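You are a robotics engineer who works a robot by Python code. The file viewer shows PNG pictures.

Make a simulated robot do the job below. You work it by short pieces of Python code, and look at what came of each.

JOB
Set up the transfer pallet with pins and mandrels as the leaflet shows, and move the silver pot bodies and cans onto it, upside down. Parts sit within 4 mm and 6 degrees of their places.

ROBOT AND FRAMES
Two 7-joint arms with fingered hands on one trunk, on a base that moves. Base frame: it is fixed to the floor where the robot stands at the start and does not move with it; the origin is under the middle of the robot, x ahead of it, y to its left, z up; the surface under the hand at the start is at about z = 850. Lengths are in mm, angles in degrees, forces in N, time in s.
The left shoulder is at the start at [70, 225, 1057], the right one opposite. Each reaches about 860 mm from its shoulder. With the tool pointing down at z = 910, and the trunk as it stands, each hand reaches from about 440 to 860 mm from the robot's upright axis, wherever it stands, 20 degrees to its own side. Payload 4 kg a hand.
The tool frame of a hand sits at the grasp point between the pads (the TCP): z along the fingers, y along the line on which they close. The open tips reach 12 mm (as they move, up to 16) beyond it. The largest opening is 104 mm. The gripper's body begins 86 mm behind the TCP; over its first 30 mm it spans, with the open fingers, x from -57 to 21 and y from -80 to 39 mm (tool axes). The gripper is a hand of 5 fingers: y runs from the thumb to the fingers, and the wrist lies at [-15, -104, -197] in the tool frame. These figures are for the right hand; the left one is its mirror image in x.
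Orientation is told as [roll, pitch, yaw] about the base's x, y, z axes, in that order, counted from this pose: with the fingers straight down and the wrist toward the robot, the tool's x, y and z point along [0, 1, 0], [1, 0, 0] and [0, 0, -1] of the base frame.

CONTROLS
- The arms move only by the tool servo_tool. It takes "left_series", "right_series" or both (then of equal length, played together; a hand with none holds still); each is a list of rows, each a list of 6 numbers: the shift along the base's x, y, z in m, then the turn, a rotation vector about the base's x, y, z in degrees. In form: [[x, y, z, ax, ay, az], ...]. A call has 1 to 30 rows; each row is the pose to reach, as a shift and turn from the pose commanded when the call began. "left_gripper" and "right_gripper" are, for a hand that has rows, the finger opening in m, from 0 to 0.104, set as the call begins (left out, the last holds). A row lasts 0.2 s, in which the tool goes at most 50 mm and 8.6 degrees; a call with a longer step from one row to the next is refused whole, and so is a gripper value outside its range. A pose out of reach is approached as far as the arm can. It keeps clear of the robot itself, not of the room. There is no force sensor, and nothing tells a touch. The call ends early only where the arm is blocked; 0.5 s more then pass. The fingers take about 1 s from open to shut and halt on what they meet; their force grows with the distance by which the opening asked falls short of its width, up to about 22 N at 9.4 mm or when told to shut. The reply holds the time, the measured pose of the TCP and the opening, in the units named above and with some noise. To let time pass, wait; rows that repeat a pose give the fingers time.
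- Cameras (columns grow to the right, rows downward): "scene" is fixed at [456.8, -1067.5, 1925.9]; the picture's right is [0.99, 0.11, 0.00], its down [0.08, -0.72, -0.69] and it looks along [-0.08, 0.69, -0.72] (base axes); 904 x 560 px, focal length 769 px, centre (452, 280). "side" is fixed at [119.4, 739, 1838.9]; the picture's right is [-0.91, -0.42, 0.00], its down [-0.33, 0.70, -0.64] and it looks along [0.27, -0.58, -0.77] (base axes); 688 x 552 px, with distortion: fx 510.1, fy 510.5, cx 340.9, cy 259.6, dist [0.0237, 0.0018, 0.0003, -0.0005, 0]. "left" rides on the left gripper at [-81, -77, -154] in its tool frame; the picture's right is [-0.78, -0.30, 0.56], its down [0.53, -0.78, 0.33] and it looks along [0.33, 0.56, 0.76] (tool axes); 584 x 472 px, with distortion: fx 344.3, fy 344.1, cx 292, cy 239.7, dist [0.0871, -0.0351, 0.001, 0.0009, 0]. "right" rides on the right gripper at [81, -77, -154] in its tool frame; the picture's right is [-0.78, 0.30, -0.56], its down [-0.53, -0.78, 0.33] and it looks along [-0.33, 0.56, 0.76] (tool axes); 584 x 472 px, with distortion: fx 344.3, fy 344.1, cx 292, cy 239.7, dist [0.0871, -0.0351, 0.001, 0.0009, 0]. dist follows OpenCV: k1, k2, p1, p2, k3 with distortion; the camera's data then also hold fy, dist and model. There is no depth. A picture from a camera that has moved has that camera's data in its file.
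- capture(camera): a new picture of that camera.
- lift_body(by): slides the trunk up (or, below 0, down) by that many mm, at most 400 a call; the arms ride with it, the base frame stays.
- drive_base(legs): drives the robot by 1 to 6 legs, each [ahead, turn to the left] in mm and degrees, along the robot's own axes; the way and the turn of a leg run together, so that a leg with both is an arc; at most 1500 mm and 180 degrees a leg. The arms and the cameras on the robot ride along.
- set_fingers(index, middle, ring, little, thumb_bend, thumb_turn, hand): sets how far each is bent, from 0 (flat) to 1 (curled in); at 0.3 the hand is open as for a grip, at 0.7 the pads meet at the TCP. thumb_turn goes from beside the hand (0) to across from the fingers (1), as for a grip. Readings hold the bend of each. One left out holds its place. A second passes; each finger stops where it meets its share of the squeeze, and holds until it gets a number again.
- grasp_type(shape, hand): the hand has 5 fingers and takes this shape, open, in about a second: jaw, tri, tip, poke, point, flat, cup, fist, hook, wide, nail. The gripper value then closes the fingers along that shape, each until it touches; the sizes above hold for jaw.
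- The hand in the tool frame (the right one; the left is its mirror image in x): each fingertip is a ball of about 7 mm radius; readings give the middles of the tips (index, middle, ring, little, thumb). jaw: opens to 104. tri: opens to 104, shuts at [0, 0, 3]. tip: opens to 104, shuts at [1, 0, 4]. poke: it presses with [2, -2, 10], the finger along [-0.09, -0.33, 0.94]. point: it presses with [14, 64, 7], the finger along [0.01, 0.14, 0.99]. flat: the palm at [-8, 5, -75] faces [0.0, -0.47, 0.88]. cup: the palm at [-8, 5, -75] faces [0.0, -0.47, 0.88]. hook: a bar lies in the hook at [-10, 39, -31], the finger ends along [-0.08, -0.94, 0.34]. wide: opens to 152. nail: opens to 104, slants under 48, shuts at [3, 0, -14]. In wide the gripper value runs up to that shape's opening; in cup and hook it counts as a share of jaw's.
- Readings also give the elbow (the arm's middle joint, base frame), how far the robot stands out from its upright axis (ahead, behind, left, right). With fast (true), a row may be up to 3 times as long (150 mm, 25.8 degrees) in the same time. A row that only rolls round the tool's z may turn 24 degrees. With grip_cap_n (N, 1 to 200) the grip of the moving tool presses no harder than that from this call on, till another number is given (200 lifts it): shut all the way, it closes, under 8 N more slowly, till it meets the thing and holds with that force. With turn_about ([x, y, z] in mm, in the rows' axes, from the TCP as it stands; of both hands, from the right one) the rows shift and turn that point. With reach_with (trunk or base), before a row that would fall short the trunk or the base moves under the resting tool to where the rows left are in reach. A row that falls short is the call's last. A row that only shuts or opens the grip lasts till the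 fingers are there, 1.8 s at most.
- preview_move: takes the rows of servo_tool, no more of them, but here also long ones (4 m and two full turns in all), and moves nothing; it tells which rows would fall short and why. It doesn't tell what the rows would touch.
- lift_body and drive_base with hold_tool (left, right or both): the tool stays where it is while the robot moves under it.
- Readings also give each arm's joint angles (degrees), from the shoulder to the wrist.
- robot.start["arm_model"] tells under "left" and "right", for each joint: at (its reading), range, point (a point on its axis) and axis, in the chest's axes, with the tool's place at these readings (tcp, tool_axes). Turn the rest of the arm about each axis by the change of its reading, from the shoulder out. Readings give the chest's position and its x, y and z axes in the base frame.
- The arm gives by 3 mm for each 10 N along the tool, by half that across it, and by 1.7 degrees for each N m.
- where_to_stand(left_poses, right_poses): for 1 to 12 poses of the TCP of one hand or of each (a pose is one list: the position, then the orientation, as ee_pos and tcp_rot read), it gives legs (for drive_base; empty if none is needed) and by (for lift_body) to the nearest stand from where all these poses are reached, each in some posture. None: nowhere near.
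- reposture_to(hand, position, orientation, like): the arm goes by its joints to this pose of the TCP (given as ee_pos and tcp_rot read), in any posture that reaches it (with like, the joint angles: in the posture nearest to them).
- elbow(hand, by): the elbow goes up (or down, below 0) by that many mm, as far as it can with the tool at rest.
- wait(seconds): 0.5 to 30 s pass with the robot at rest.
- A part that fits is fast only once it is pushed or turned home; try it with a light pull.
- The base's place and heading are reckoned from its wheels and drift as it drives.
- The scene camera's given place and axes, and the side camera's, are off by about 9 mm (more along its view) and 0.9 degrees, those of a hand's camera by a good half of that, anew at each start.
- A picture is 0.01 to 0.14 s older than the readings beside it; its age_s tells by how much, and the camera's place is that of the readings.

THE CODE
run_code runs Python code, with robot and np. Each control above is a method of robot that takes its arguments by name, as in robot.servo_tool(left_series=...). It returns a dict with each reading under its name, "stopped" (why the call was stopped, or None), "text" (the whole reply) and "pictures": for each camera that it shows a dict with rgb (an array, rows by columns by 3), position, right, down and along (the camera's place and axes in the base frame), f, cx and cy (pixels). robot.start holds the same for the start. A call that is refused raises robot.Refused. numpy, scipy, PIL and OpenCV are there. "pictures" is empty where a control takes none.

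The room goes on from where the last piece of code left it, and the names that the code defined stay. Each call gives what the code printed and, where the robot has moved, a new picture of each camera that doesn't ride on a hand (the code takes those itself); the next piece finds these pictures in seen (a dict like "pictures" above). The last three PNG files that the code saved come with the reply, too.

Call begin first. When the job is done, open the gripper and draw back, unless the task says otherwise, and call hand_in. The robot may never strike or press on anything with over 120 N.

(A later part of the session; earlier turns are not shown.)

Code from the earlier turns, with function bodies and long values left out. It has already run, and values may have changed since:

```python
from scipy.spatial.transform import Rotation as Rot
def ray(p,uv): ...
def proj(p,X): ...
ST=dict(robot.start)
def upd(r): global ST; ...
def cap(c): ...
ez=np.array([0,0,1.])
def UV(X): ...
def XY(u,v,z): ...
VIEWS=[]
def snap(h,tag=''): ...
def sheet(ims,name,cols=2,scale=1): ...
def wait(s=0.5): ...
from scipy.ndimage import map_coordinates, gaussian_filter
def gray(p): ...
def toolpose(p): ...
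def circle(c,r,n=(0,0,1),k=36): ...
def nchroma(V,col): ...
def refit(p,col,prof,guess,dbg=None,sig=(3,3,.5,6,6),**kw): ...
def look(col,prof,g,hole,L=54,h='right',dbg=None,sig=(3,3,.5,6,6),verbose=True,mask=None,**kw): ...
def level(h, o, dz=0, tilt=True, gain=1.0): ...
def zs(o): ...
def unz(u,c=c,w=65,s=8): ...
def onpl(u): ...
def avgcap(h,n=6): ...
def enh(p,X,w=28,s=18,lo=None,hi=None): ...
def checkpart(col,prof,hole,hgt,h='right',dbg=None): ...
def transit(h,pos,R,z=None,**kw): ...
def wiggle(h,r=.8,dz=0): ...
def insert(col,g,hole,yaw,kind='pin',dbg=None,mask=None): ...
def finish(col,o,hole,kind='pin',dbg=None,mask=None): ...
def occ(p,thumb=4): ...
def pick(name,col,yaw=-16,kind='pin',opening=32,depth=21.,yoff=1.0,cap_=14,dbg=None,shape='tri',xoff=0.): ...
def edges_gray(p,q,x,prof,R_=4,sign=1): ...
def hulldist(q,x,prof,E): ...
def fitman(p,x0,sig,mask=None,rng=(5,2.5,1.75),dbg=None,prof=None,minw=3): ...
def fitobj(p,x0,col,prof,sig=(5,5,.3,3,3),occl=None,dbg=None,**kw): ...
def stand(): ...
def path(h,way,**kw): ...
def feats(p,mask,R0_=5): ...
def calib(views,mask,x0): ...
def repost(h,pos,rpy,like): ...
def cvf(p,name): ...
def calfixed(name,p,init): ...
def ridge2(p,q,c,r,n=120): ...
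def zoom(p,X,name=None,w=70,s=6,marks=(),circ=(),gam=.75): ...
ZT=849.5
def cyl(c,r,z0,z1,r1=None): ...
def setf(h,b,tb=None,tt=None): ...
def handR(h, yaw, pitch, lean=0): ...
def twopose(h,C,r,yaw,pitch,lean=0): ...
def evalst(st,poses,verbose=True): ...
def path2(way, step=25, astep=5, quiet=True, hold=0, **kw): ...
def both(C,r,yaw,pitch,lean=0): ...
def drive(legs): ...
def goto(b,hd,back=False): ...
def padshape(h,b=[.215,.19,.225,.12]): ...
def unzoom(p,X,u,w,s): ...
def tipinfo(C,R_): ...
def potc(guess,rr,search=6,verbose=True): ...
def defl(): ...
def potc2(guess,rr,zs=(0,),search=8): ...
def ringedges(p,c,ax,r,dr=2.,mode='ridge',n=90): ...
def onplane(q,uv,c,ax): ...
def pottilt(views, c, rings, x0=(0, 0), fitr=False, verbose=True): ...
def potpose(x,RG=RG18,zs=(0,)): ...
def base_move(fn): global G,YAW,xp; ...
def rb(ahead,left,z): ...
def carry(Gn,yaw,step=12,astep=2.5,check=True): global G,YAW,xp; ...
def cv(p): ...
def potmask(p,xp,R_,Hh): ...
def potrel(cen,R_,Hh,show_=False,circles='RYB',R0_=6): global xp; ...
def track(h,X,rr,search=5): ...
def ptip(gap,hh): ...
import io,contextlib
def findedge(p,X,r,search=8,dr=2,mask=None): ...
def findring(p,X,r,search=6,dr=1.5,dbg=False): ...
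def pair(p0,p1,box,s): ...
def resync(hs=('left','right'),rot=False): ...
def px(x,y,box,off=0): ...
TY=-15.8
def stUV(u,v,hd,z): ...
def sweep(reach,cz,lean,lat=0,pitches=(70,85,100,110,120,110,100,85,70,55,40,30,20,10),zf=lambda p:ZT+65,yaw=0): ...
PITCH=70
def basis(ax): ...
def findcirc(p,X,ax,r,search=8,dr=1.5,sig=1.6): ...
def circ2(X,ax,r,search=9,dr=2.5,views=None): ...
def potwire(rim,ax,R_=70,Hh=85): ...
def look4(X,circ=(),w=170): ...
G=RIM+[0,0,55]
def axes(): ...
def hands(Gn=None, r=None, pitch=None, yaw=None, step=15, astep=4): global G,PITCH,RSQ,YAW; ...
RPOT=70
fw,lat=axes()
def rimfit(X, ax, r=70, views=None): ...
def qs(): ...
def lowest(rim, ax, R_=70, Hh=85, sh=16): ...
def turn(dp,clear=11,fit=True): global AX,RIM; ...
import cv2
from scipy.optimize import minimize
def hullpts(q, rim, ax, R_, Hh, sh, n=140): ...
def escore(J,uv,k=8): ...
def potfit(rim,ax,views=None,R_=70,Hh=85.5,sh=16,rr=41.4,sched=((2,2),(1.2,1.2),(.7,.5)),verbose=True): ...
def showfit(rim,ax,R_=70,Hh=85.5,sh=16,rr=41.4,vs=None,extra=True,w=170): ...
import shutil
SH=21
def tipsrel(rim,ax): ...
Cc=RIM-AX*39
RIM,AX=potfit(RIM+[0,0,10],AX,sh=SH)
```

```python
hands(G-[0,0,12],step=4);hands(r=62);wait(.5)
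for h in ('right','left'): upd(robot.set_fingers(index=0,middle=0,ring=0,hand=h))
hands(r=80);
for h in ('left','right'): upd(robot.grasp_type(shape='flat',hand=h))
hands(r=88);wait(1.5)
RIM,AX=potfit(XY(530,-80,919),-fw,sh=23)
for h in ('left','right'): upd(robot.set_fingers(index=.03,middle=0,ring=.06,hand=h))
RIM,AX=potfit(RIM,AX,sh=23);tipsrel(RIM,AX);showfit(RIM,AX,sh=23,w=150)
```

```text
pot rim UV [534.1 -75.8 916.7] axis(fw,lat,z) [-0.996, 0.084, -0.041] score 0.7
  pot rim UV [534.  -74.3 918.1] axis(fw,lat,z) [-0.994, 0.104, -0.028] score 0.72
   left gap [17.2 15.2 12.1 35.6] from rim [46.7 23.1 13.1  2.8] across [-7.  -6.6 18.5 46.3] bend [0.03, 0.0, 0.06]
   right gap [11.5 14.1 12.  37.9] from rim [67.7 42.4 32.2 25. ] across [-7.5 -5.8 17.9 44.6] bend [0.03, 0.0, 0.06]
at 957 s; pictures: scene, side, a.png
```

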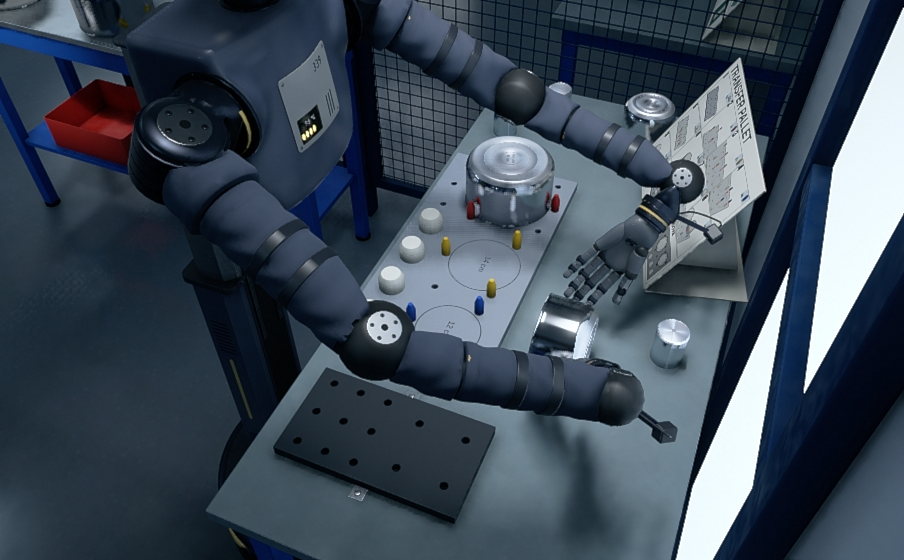

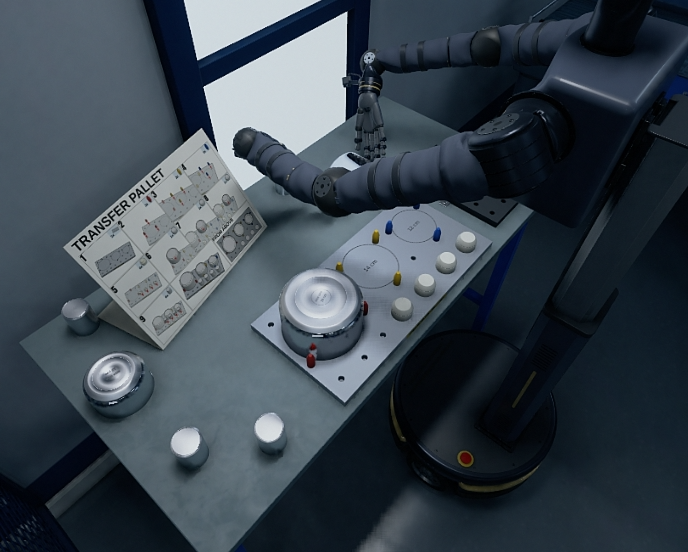

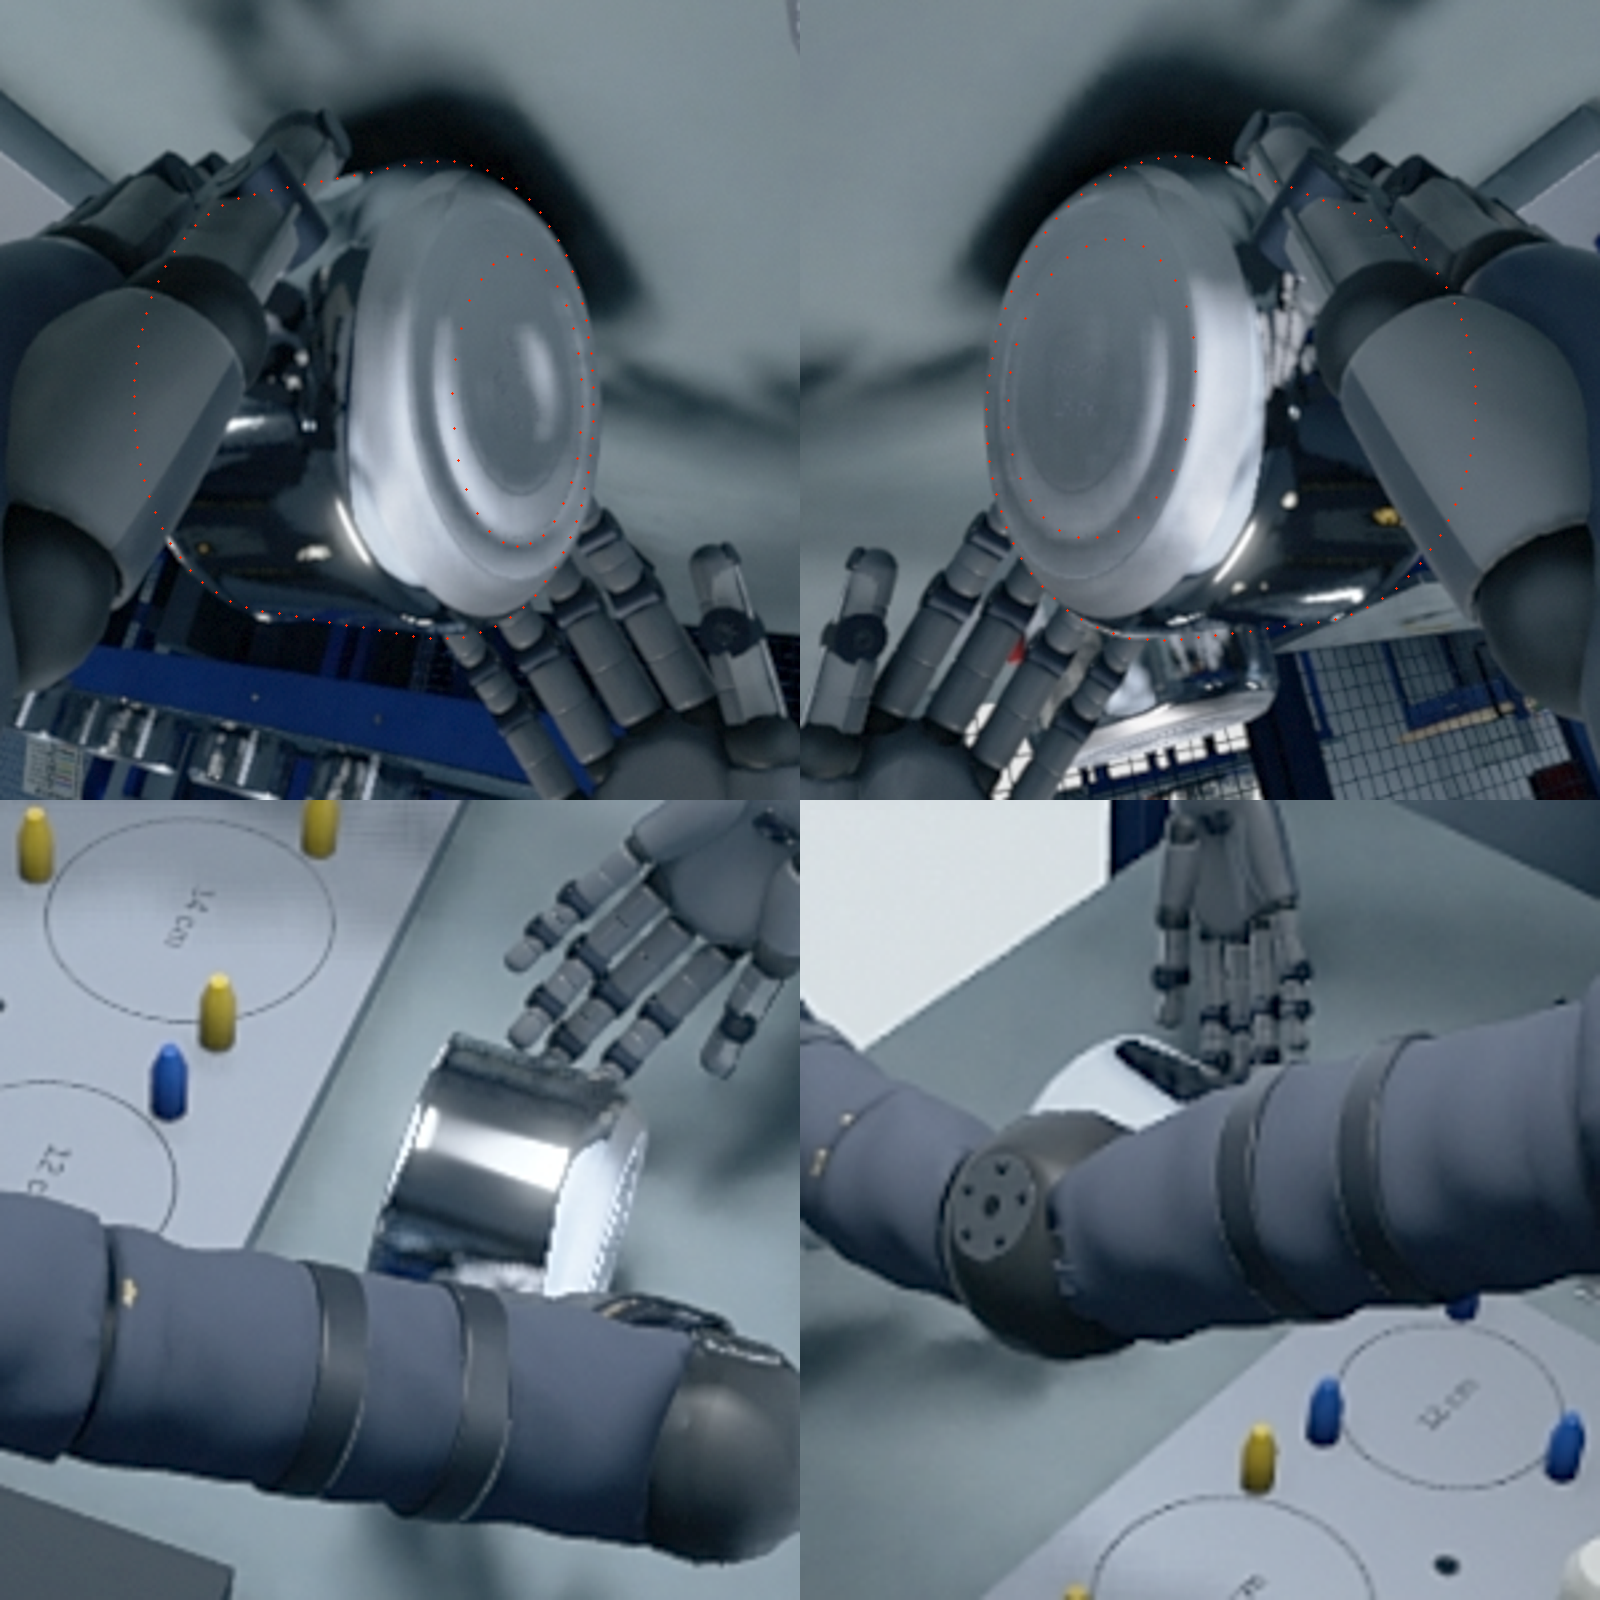

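```python
Cc=XY(572,-79,ZT+66)
hands(Cc,80,yaw=TY-3.5);fw,lat=axes();wait(.5)
RIM,AX=potfit(Cc-fw*40+[0,0,3],-fw,sh=22);tipsrel(RIM,AX)
hands(r=68);wait(.5);RIM,AX=potfit(RIM,AX,sh=22);tipsrel(RIM,AX)
hands(r=49);wait(.5);RIM,AX=potfit(RIM,AX,sh=22);tipsrel(RIM,AX);defl()
hands(G+[0,0,13]);wait(.5);RIM,AX=potfit(RIM+[0,0,10],AX,sh=22);defl()
showfit(RIM,AX,sh=22,w=150);qs()
```

```text
pot rim UV [533.2 -75.6 916.7] axis(fw,lat,z) [-0.999, 0.0, -0.048] score 0.7
   left gap [ 4.7  5.1  3.5 28.7] from rim [61.6 37.9 28.  19.8] across [-7.1 -6.2 19.2 47.3] bend [0.03, 0.0, 0.06]
   right gap [ 9.   8.9  6.  31.7] from rim [61.4 36.  26.7 18.1] across [-7.6 -5.5 18.5 45.6] bend [0.03, 0.0, 0.06]
  pot rim UV [533.  -75.5 918.4] axis(fw,lat,z) [-0.998, 0.062, -0.026] score 0.7
   left gap [ 2.4  1.2 -1.2 22.4] from rim [55.7 31.3 21.3 12.4] across [-8.  -5.9 17.6 46.8] bend [0.02, 0.0, 0.05]
   right gap [-0.1  1.4 -3.7 24.6] from rim [64.7 40.3 31.2 22.3] across [-7.  -5.5 18.5 45.9] bend [0.01, 0.0, 0.07]
  pot rim UV [530.  -78.4 913.8] axis(fw,lat,z) [-0.994, 0.003, -0.109] score 0.7
   left gap [ 1.8  1.1 -1.8 19.3] from rim [61.8 36.8 26.3 24.6] across [-9.9 -5.5 17.6 50.8] bend [0.0, 0.0, 0.01]
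   right gap [-3.3 -3.3 -2.9 19.4] from rim [64.  39.5 31.3 26.8] across [-6.7 -3.  18.4 50.2] bend [0.02, 0.0, 0.03]
   left dP(fw,lat,z) [-2.5 12.4 -2.3] dR [3.18, 0.24, -1.8] tips [[-11.9, 97.9, -27.5], [10.4, 109.6, -24.6], [33.0, 97.3, -22.7]]
   right dP(fw,lat,z) [  0.7 -14.7  -1.3] dR [-3.43, 0.64, 1.75] tips [[9.6, 95.0, -23.5], [-11.8, 107.2, -20.8], [-31.7, 95.6, -21.8]]
  pot rim UV [531.2 -79.6 922.8] axis(fw,lat,z) [-0.996, 0.018, -0.085] score 0.7
   left dP(fw,lat,z) [-1.4 12.1 -5.3] dR [2.99, 0.25, -1.72] tips [[-11.3, 97.4, -26.1], [11.5, 108.0, -21.8], [33.4, 95.1, -21.1]]
   right dP(fw,lat,z) [ -0.5 -14.2  -3.6] dR [-2.95, 0.02, 1.87] tips [[10.4, 97.2, -26.6], [-11.2, 109.7, -23.0], [-28.3, 98.5, -25.1]]
  p 122 L [59.1, 9.9, -47.5, 31.2, -90.0, 100.7, -67.8] R [64.4, 16.9, -79.3, 44.8, 120.6, -80.6, 122.2] elb z 1200.1 1224.5 chest 1360.0
at 965 s; pictures: scene, side, a.png
```

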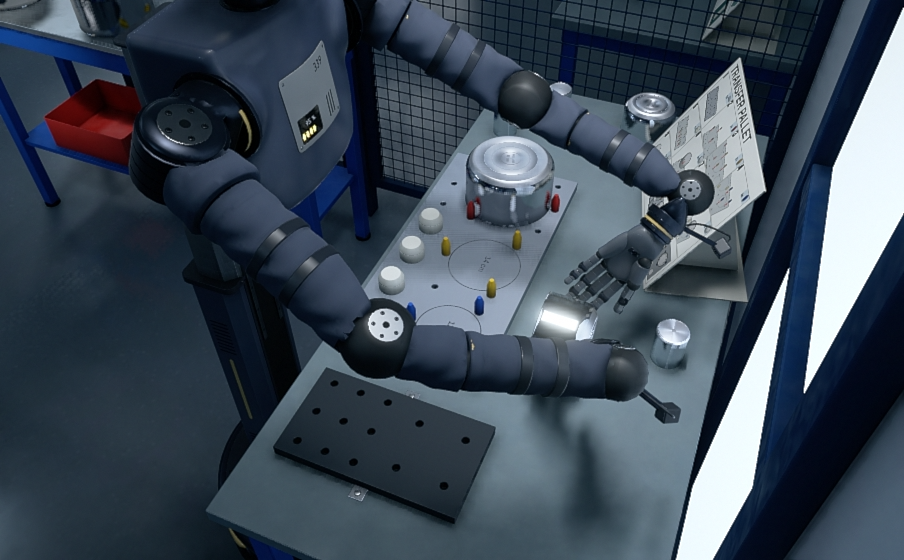

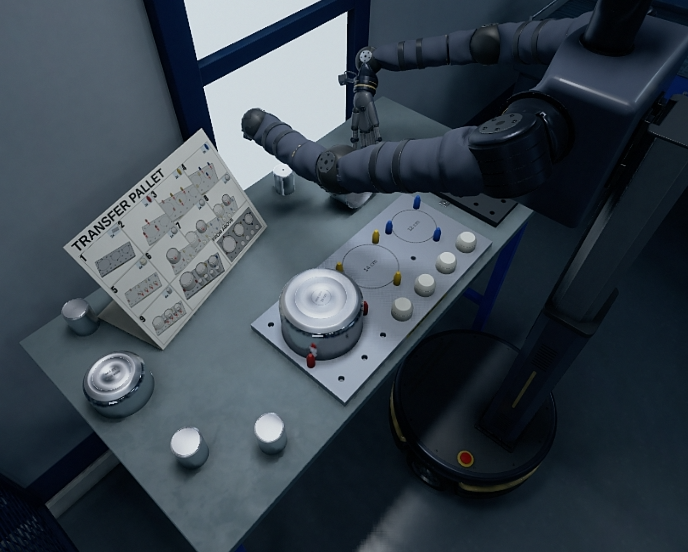

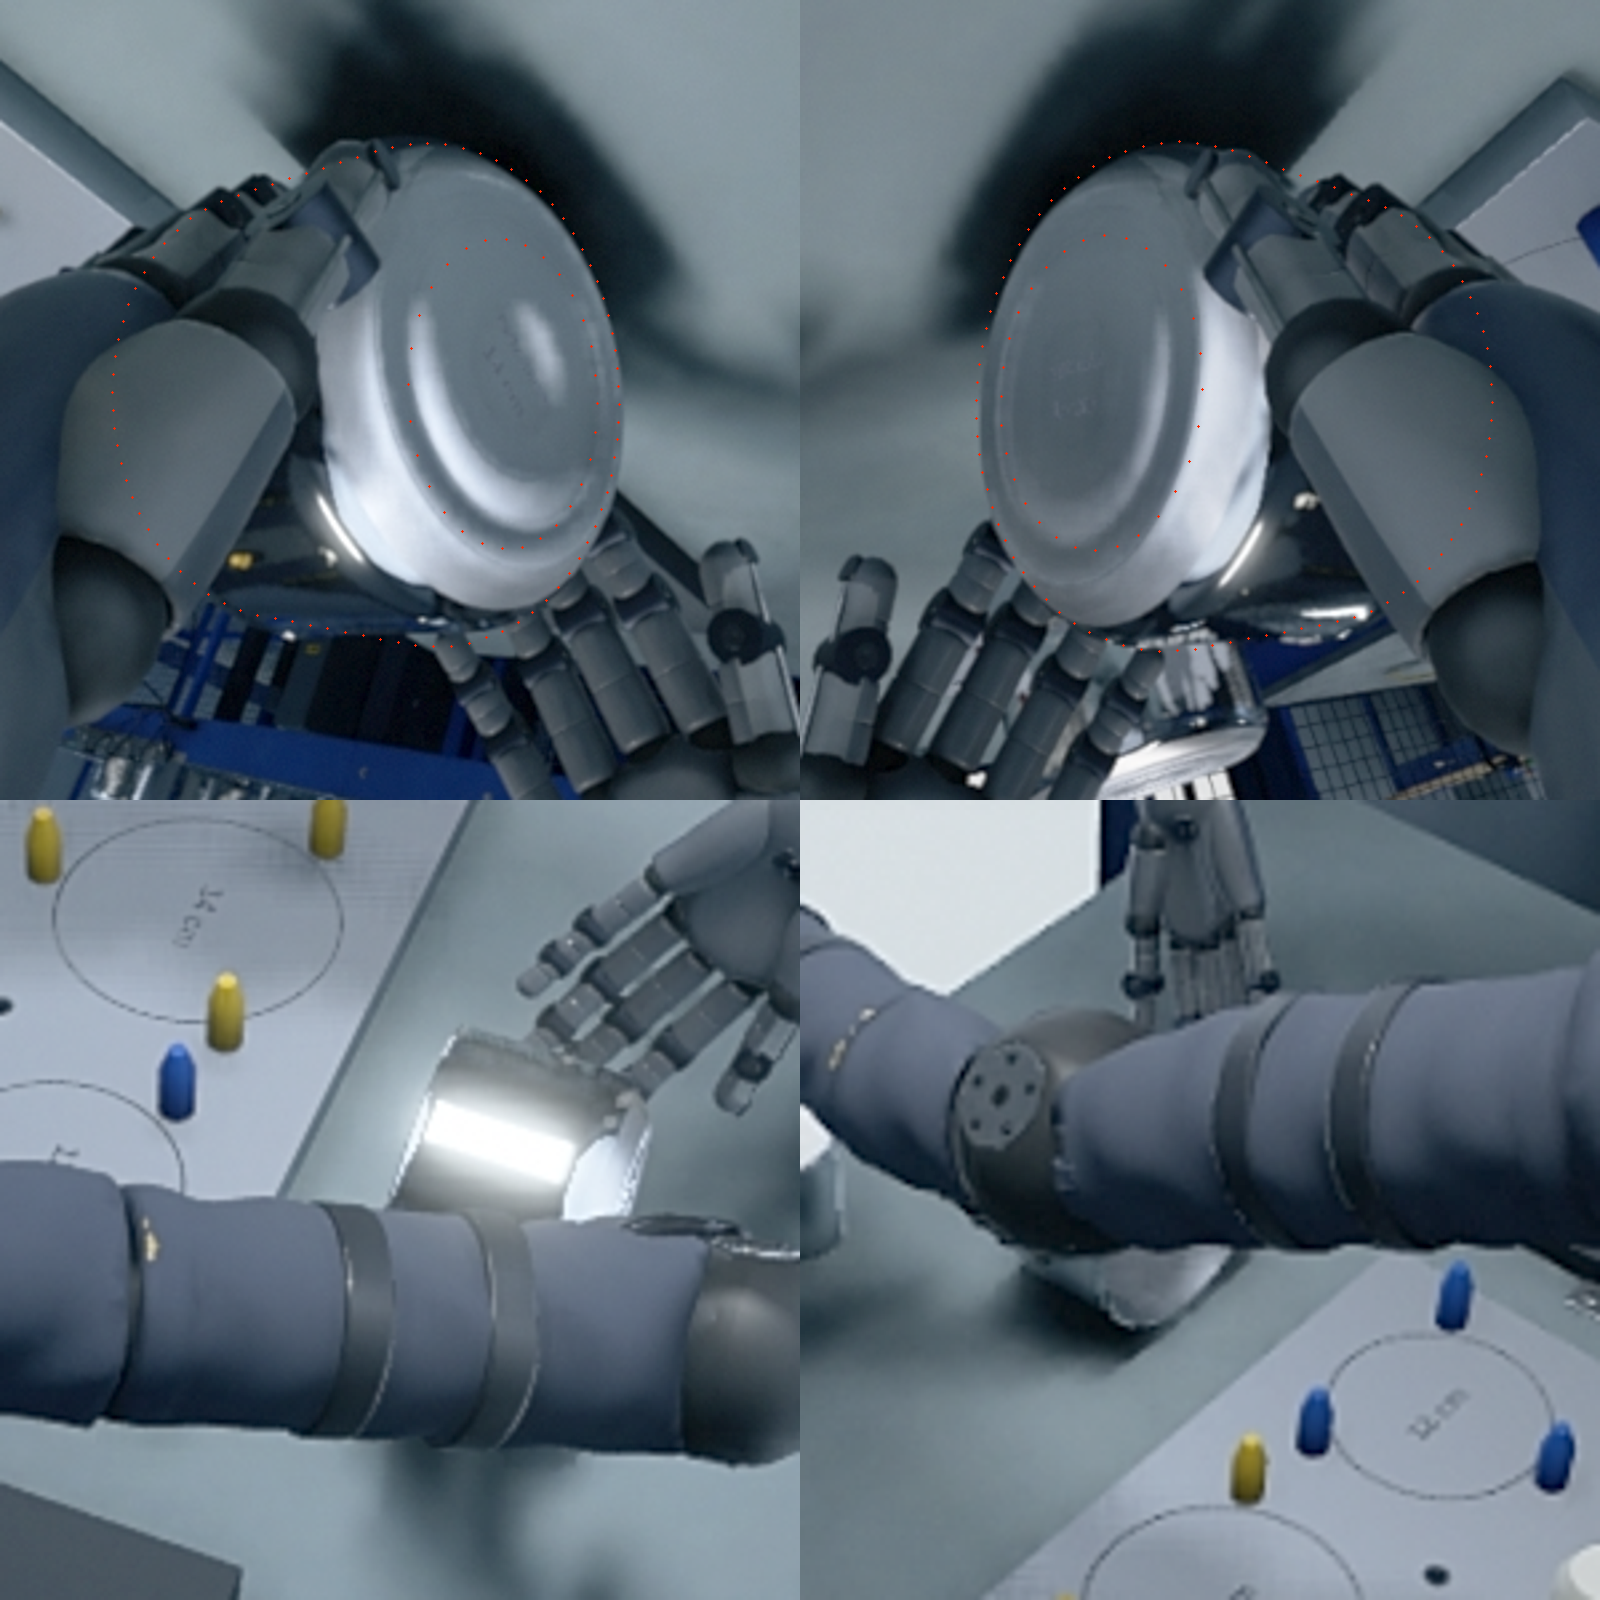

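```python
def turn2(dp,clear=11,shift=np.zeros(3)):
    global RIM,AX
    f,l=axes();Rm=Rot.from_rotvec(l*dp,degrees=True).as_matrix();rim=G+Rm@(RIM-G);ax=Rm@AX
    d=shift+[0,0,ZT+clear-lowest(rim,ax,sh=22)];hands(G+d,pitch=PITCH+dp,astep=3,step=8);wait(.5);rim=rim+d
    RIM,AX=potfit(rim,ax,sh=22);slip=np.degrees(np.arccos(np.clip(AX@ax,-1,1)));print('  pitch',PITCH,'off prediction',np.round(RIM-rim,1),round(slip,1),'lowest',round(lowest(RIM,AX,sh=22)-ZT,1))
    return slip<6 and np.linalg.norm(RIM-rim)<9
hands(r=46)
for i in range(5):
    ok=turn2(-15,12,fw*9-lat*2)
    if not ok: break
defl();qs();showfit(RIM,AX,sh=22,w=170)
```

```text
pot rim UV [546.7 -80.9 925.9] axis(fw,lat,z) [-0.91, 0.101, -0.401] score 0.65
  pitch 107 off prediction [ 4.   0.3 -1.5] 6.2 lowest 12.3
   left dP(fw,lat,z) [ 0.7 13.8 -5.3] dR [3.67, 0.22, -0.65] tips [[-11.4, 98.6, -28.2], [13.1, 109.8, -24.7], [37.0, 95.3, -21.7]]
   right dP(fw,lat,z) [  1.4 -13.7  -4.9] dR [-3.58, -0.1, 0.9] tips [[12.8, 95.8, -24.5], [-9.3, 109.2, -23.0], [-20.2, 96.0, -24.5]]
  p 107 L [49.8, 19.5, -42.4, 61.9, -94.8, 93.4, -59.9] R [66.0, 28.0, -82.1, 69.7, 113.0, -64.8, 128.3] elb z 1167.7 1237.2 chest 1360.4
at 969 s; pictures: scene, side, a.png
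```

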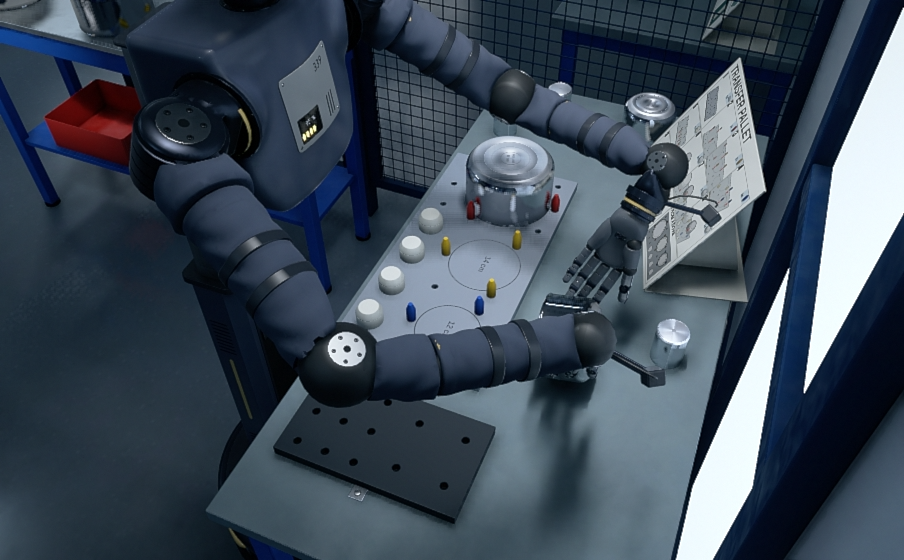

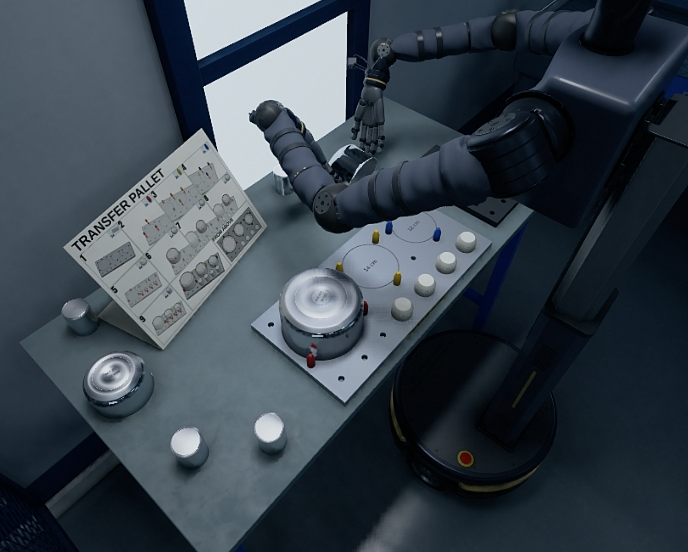

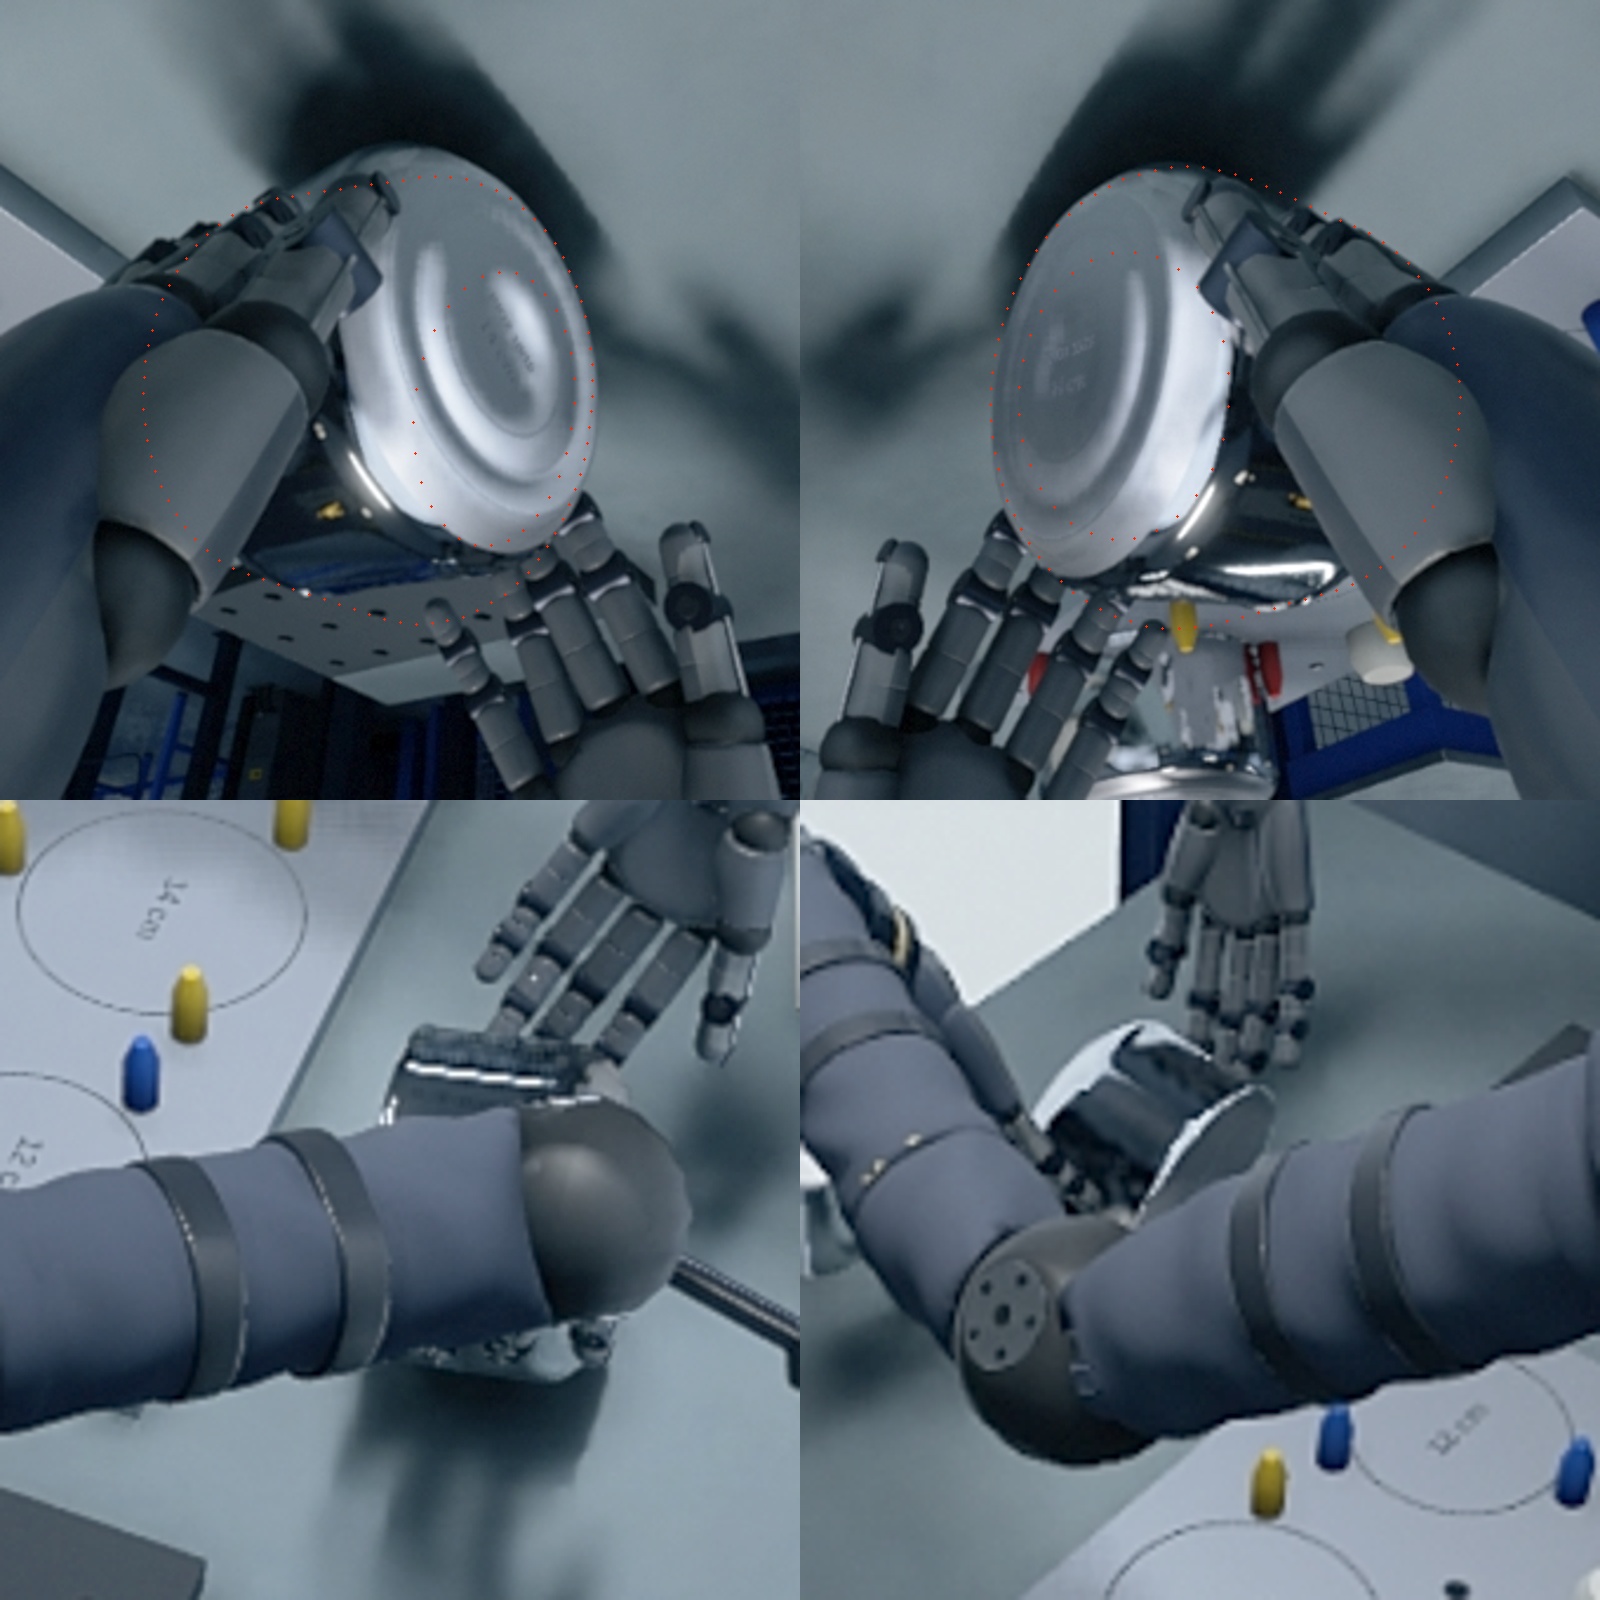

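```python
vs=VIEWS[-2:];res=[]
for ang in (8,16,24):
  for dz in (0,6):
    for du in (-6,4):
        ax=-fw*np.cos(np.radians(ang))-ez*np.sin(np.radians(ang));rim=XY(545+du,-82,ZT+dz+70*np.cos(np.radians(ang)))
        with contextlib.redirect_stdout(io.StringIO()) as o: r_,n_=potfit(rim,ax,views=vs,sh=22)
        res.append((float(o.getvalue().split()[-1]),r_,n_,o.getvalue().strip()))
res.sort(key=lambda t:-t[0])
for t in res[:5]: print(t[3],'lowest',round(lowest(t[1],t[2],sh=22)-ZT,1))
RIM,AX=res[0][1:3];tipsrel(RIM,AX);showfit(RIM,AX,sh=22,w=150,extra=False)
```

```text
pot rim UV [546.7 -80.6 927.5] axis(fw,lat,z) [-0.976, 0.002, -0.216] score 0.88 lowest 9.7
pot rim UV [547.2 -81.8 929.5] axis(fw,lat,z) [-0.985, -0.035, -0.169] score 0.88 lowest 11.1
pot rim UV [546.7 -80.6 927.5] axis(fw,lat,z) [-0.976, 0.002, -0.217] score 0.88 lowest 9.7
pot rim UV [547.1 -81.7 929.6] axis(fw,lat,z) [-0.985, -0.035, -0.169] score 0.88 lowest 11.1
pot rim UV [546.7 -80.9 928.4] axis(fw,lat,z) [-0.98, -0.008, -0.199] score 0.88 lowest 10.3
   left gap [-0.4 -1.4 -3.  19.7] from rim [58.7 31.6 17.6 13.4] across [ 1.2  3.1 26.6 55.8] bend [0.0, 0.0, 0.03]
   right gap [-5.6 -4.  -3.6 18.5] from rim [62.3 36.5 33.4 13.6] across [ 1.3  0.5 17.3 53.3] bend [0.0, 0.0, 0.02]
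at 969 s; pictures: a.png
```

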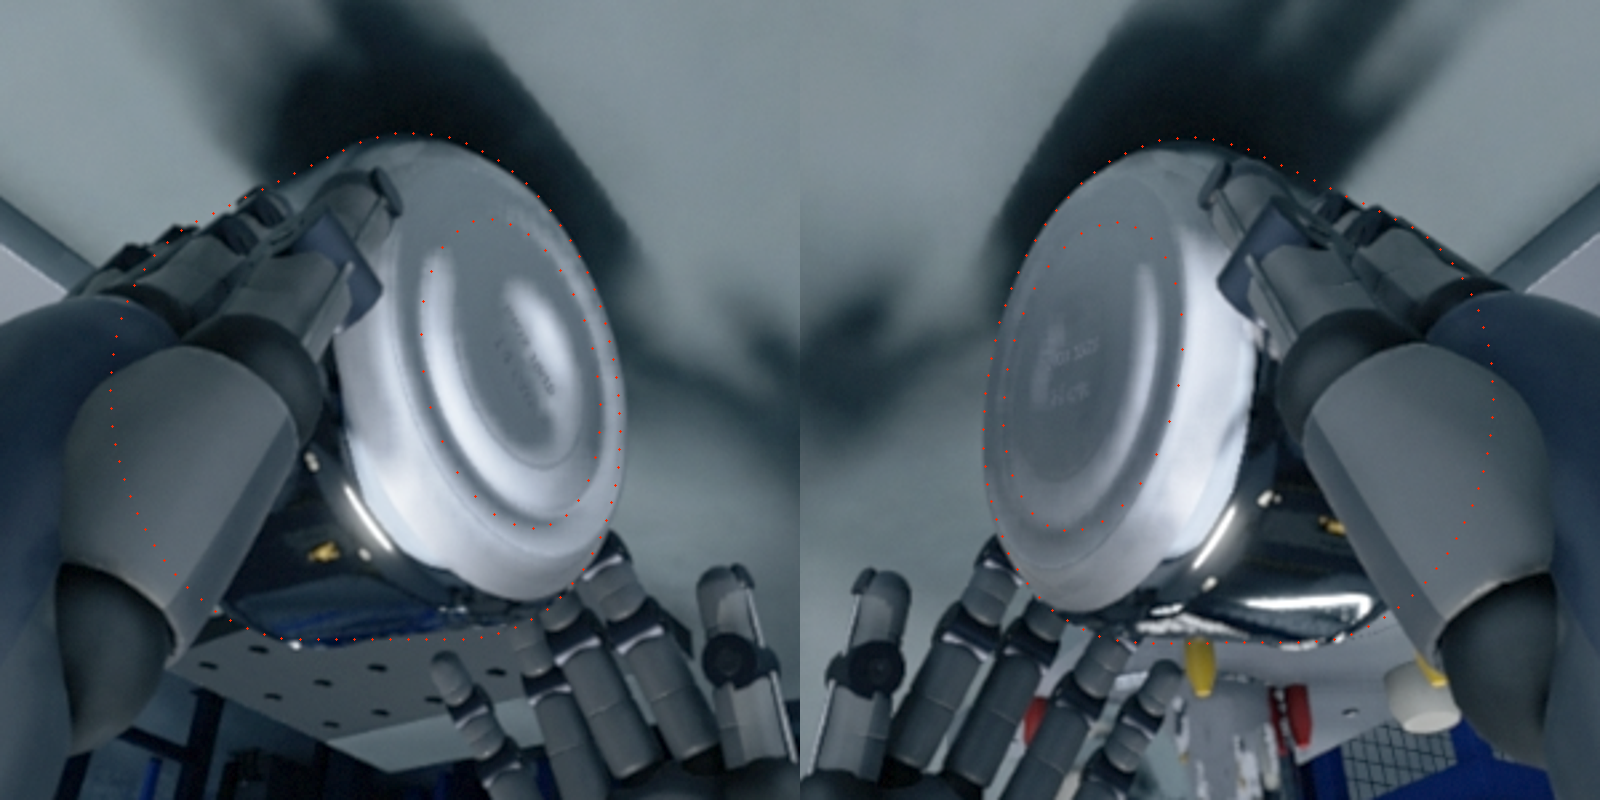

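```python
def robustfit(rim,ax,verbose=True):
    vs=[snap('left'),snap('right')];f,l=axes();res=[];c=rim-ax*40
    for da,dz in ((0,0),(6,-3),(-6,0),(3,-7),(12,-5)):
        n=Rot.from_rotvec(l*da,degrees=True).apply(ax)
        with contextlib.redirect_stdout(io.StringIO()) as o: r_,n_=potfit(c+n*40+[0,0,dz],n,views=vs,sh=22)
        res.append((float(o.getvalue().split()[-1]),r_,n_,o.getvalue().rstrip()))
    res.sort(key=lambda t:-t[0])
    if verbose: print(res[0][3],'theta',round(np.degrees(np.arctan2(-res[0][2][2],-res[0][2]@f)),1))
    return res[0][1],res[0][2]
def turn2(dp,clear=7,shift=np.zeros(3)):
    global RIM,AX
    f,l=axes();Rm=Rot.from_rotvec(l*dp,degrees=True).as_matrix();rim=G+Rm@(RIM-G);ax=Rm@AX
    d=shift+[0,0,ZT+clear-lowest(rim,ax,sh=22)];hands(G+d,pitch=PITCH+dp,astep=2.5,step=6);wait(.5);rim=rim+d
    RIM,AX=robustfit(rim,ax);slip=np.degrees(np.arccos(np.clip(AX@ax,-1,1)));print('  pitch',PITCH,'off prediction',np.round(RIM-rim,1),round(slip,1),'lowest',round(lowest(RIM,AX,sh=22)-ZT,1))
    return slip<6 and np.linalg.norm(RIM-rim)<7
wait(3);RIM,AX=robustfit(RIM,AX)
for i in range(4):
    ok=turn2(-11,7,fw*9-lat*1)
    if not ok: break
tipsrel(RIM,AX);defl();qs();showfit(RIM,AX,sh=22,w=170)
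```

```text
pot rim UV [550.2 -81.3 920.5] axis(fw,lat,z) [-0.975, -0.023, -0.22] score 0.99 theta 12.7
  pot rim UV [551.2 -81.4 921. ] axis(fw,lat,z) [-1.0, -0.022, -0.005] score 0.99 theta 0.3
  pitch 96 off prediction [-11.9   5.1   0.4] 23.4 lowest 1.5
   left gap [-3.7 -3.3 -3.8 22.1] from rim [63.5 38.8 19.2  1.2] across [35.3 24.3 43.9 65.8] bend [0.0, 0.0, 0.07]
   right gap [-3.1 -3.1 -3.7 22. ] from rim [67.8 36.9 30.9 -3.1] across [37.2 24.7 43.  63.2] bend [0.04, 0.0, 0.09]
   left dP(fw,lat,z) [ 2.1  9.7 -0.8] dR [2.96, 0.03, -0.35] tips [[-10.5, 96.0, -23.6], [12.9, 110.3, -25.1], [34.3, 90.9, -17.9]]
   right dP(fw,lat,z) [  1.4 -10.7  -1.1] dR [-3.12, 0.08, 0.26] tips [[18.0, 91.2, -19.7], [-11.2, 108.1, -22.5], [-19.4, 88.8, -16.5]]
  p 96 L [45.1, 24.1, -41.2, 75.8, -97.9, 86.1, -59.9] R [66.1, 33.1, -82.9, 81.9, 104.7, -55.0, 131.8] elb z 1155.6 1245.3 chest 1359.1
at 977 s; pictures: scene, side, a.png
```

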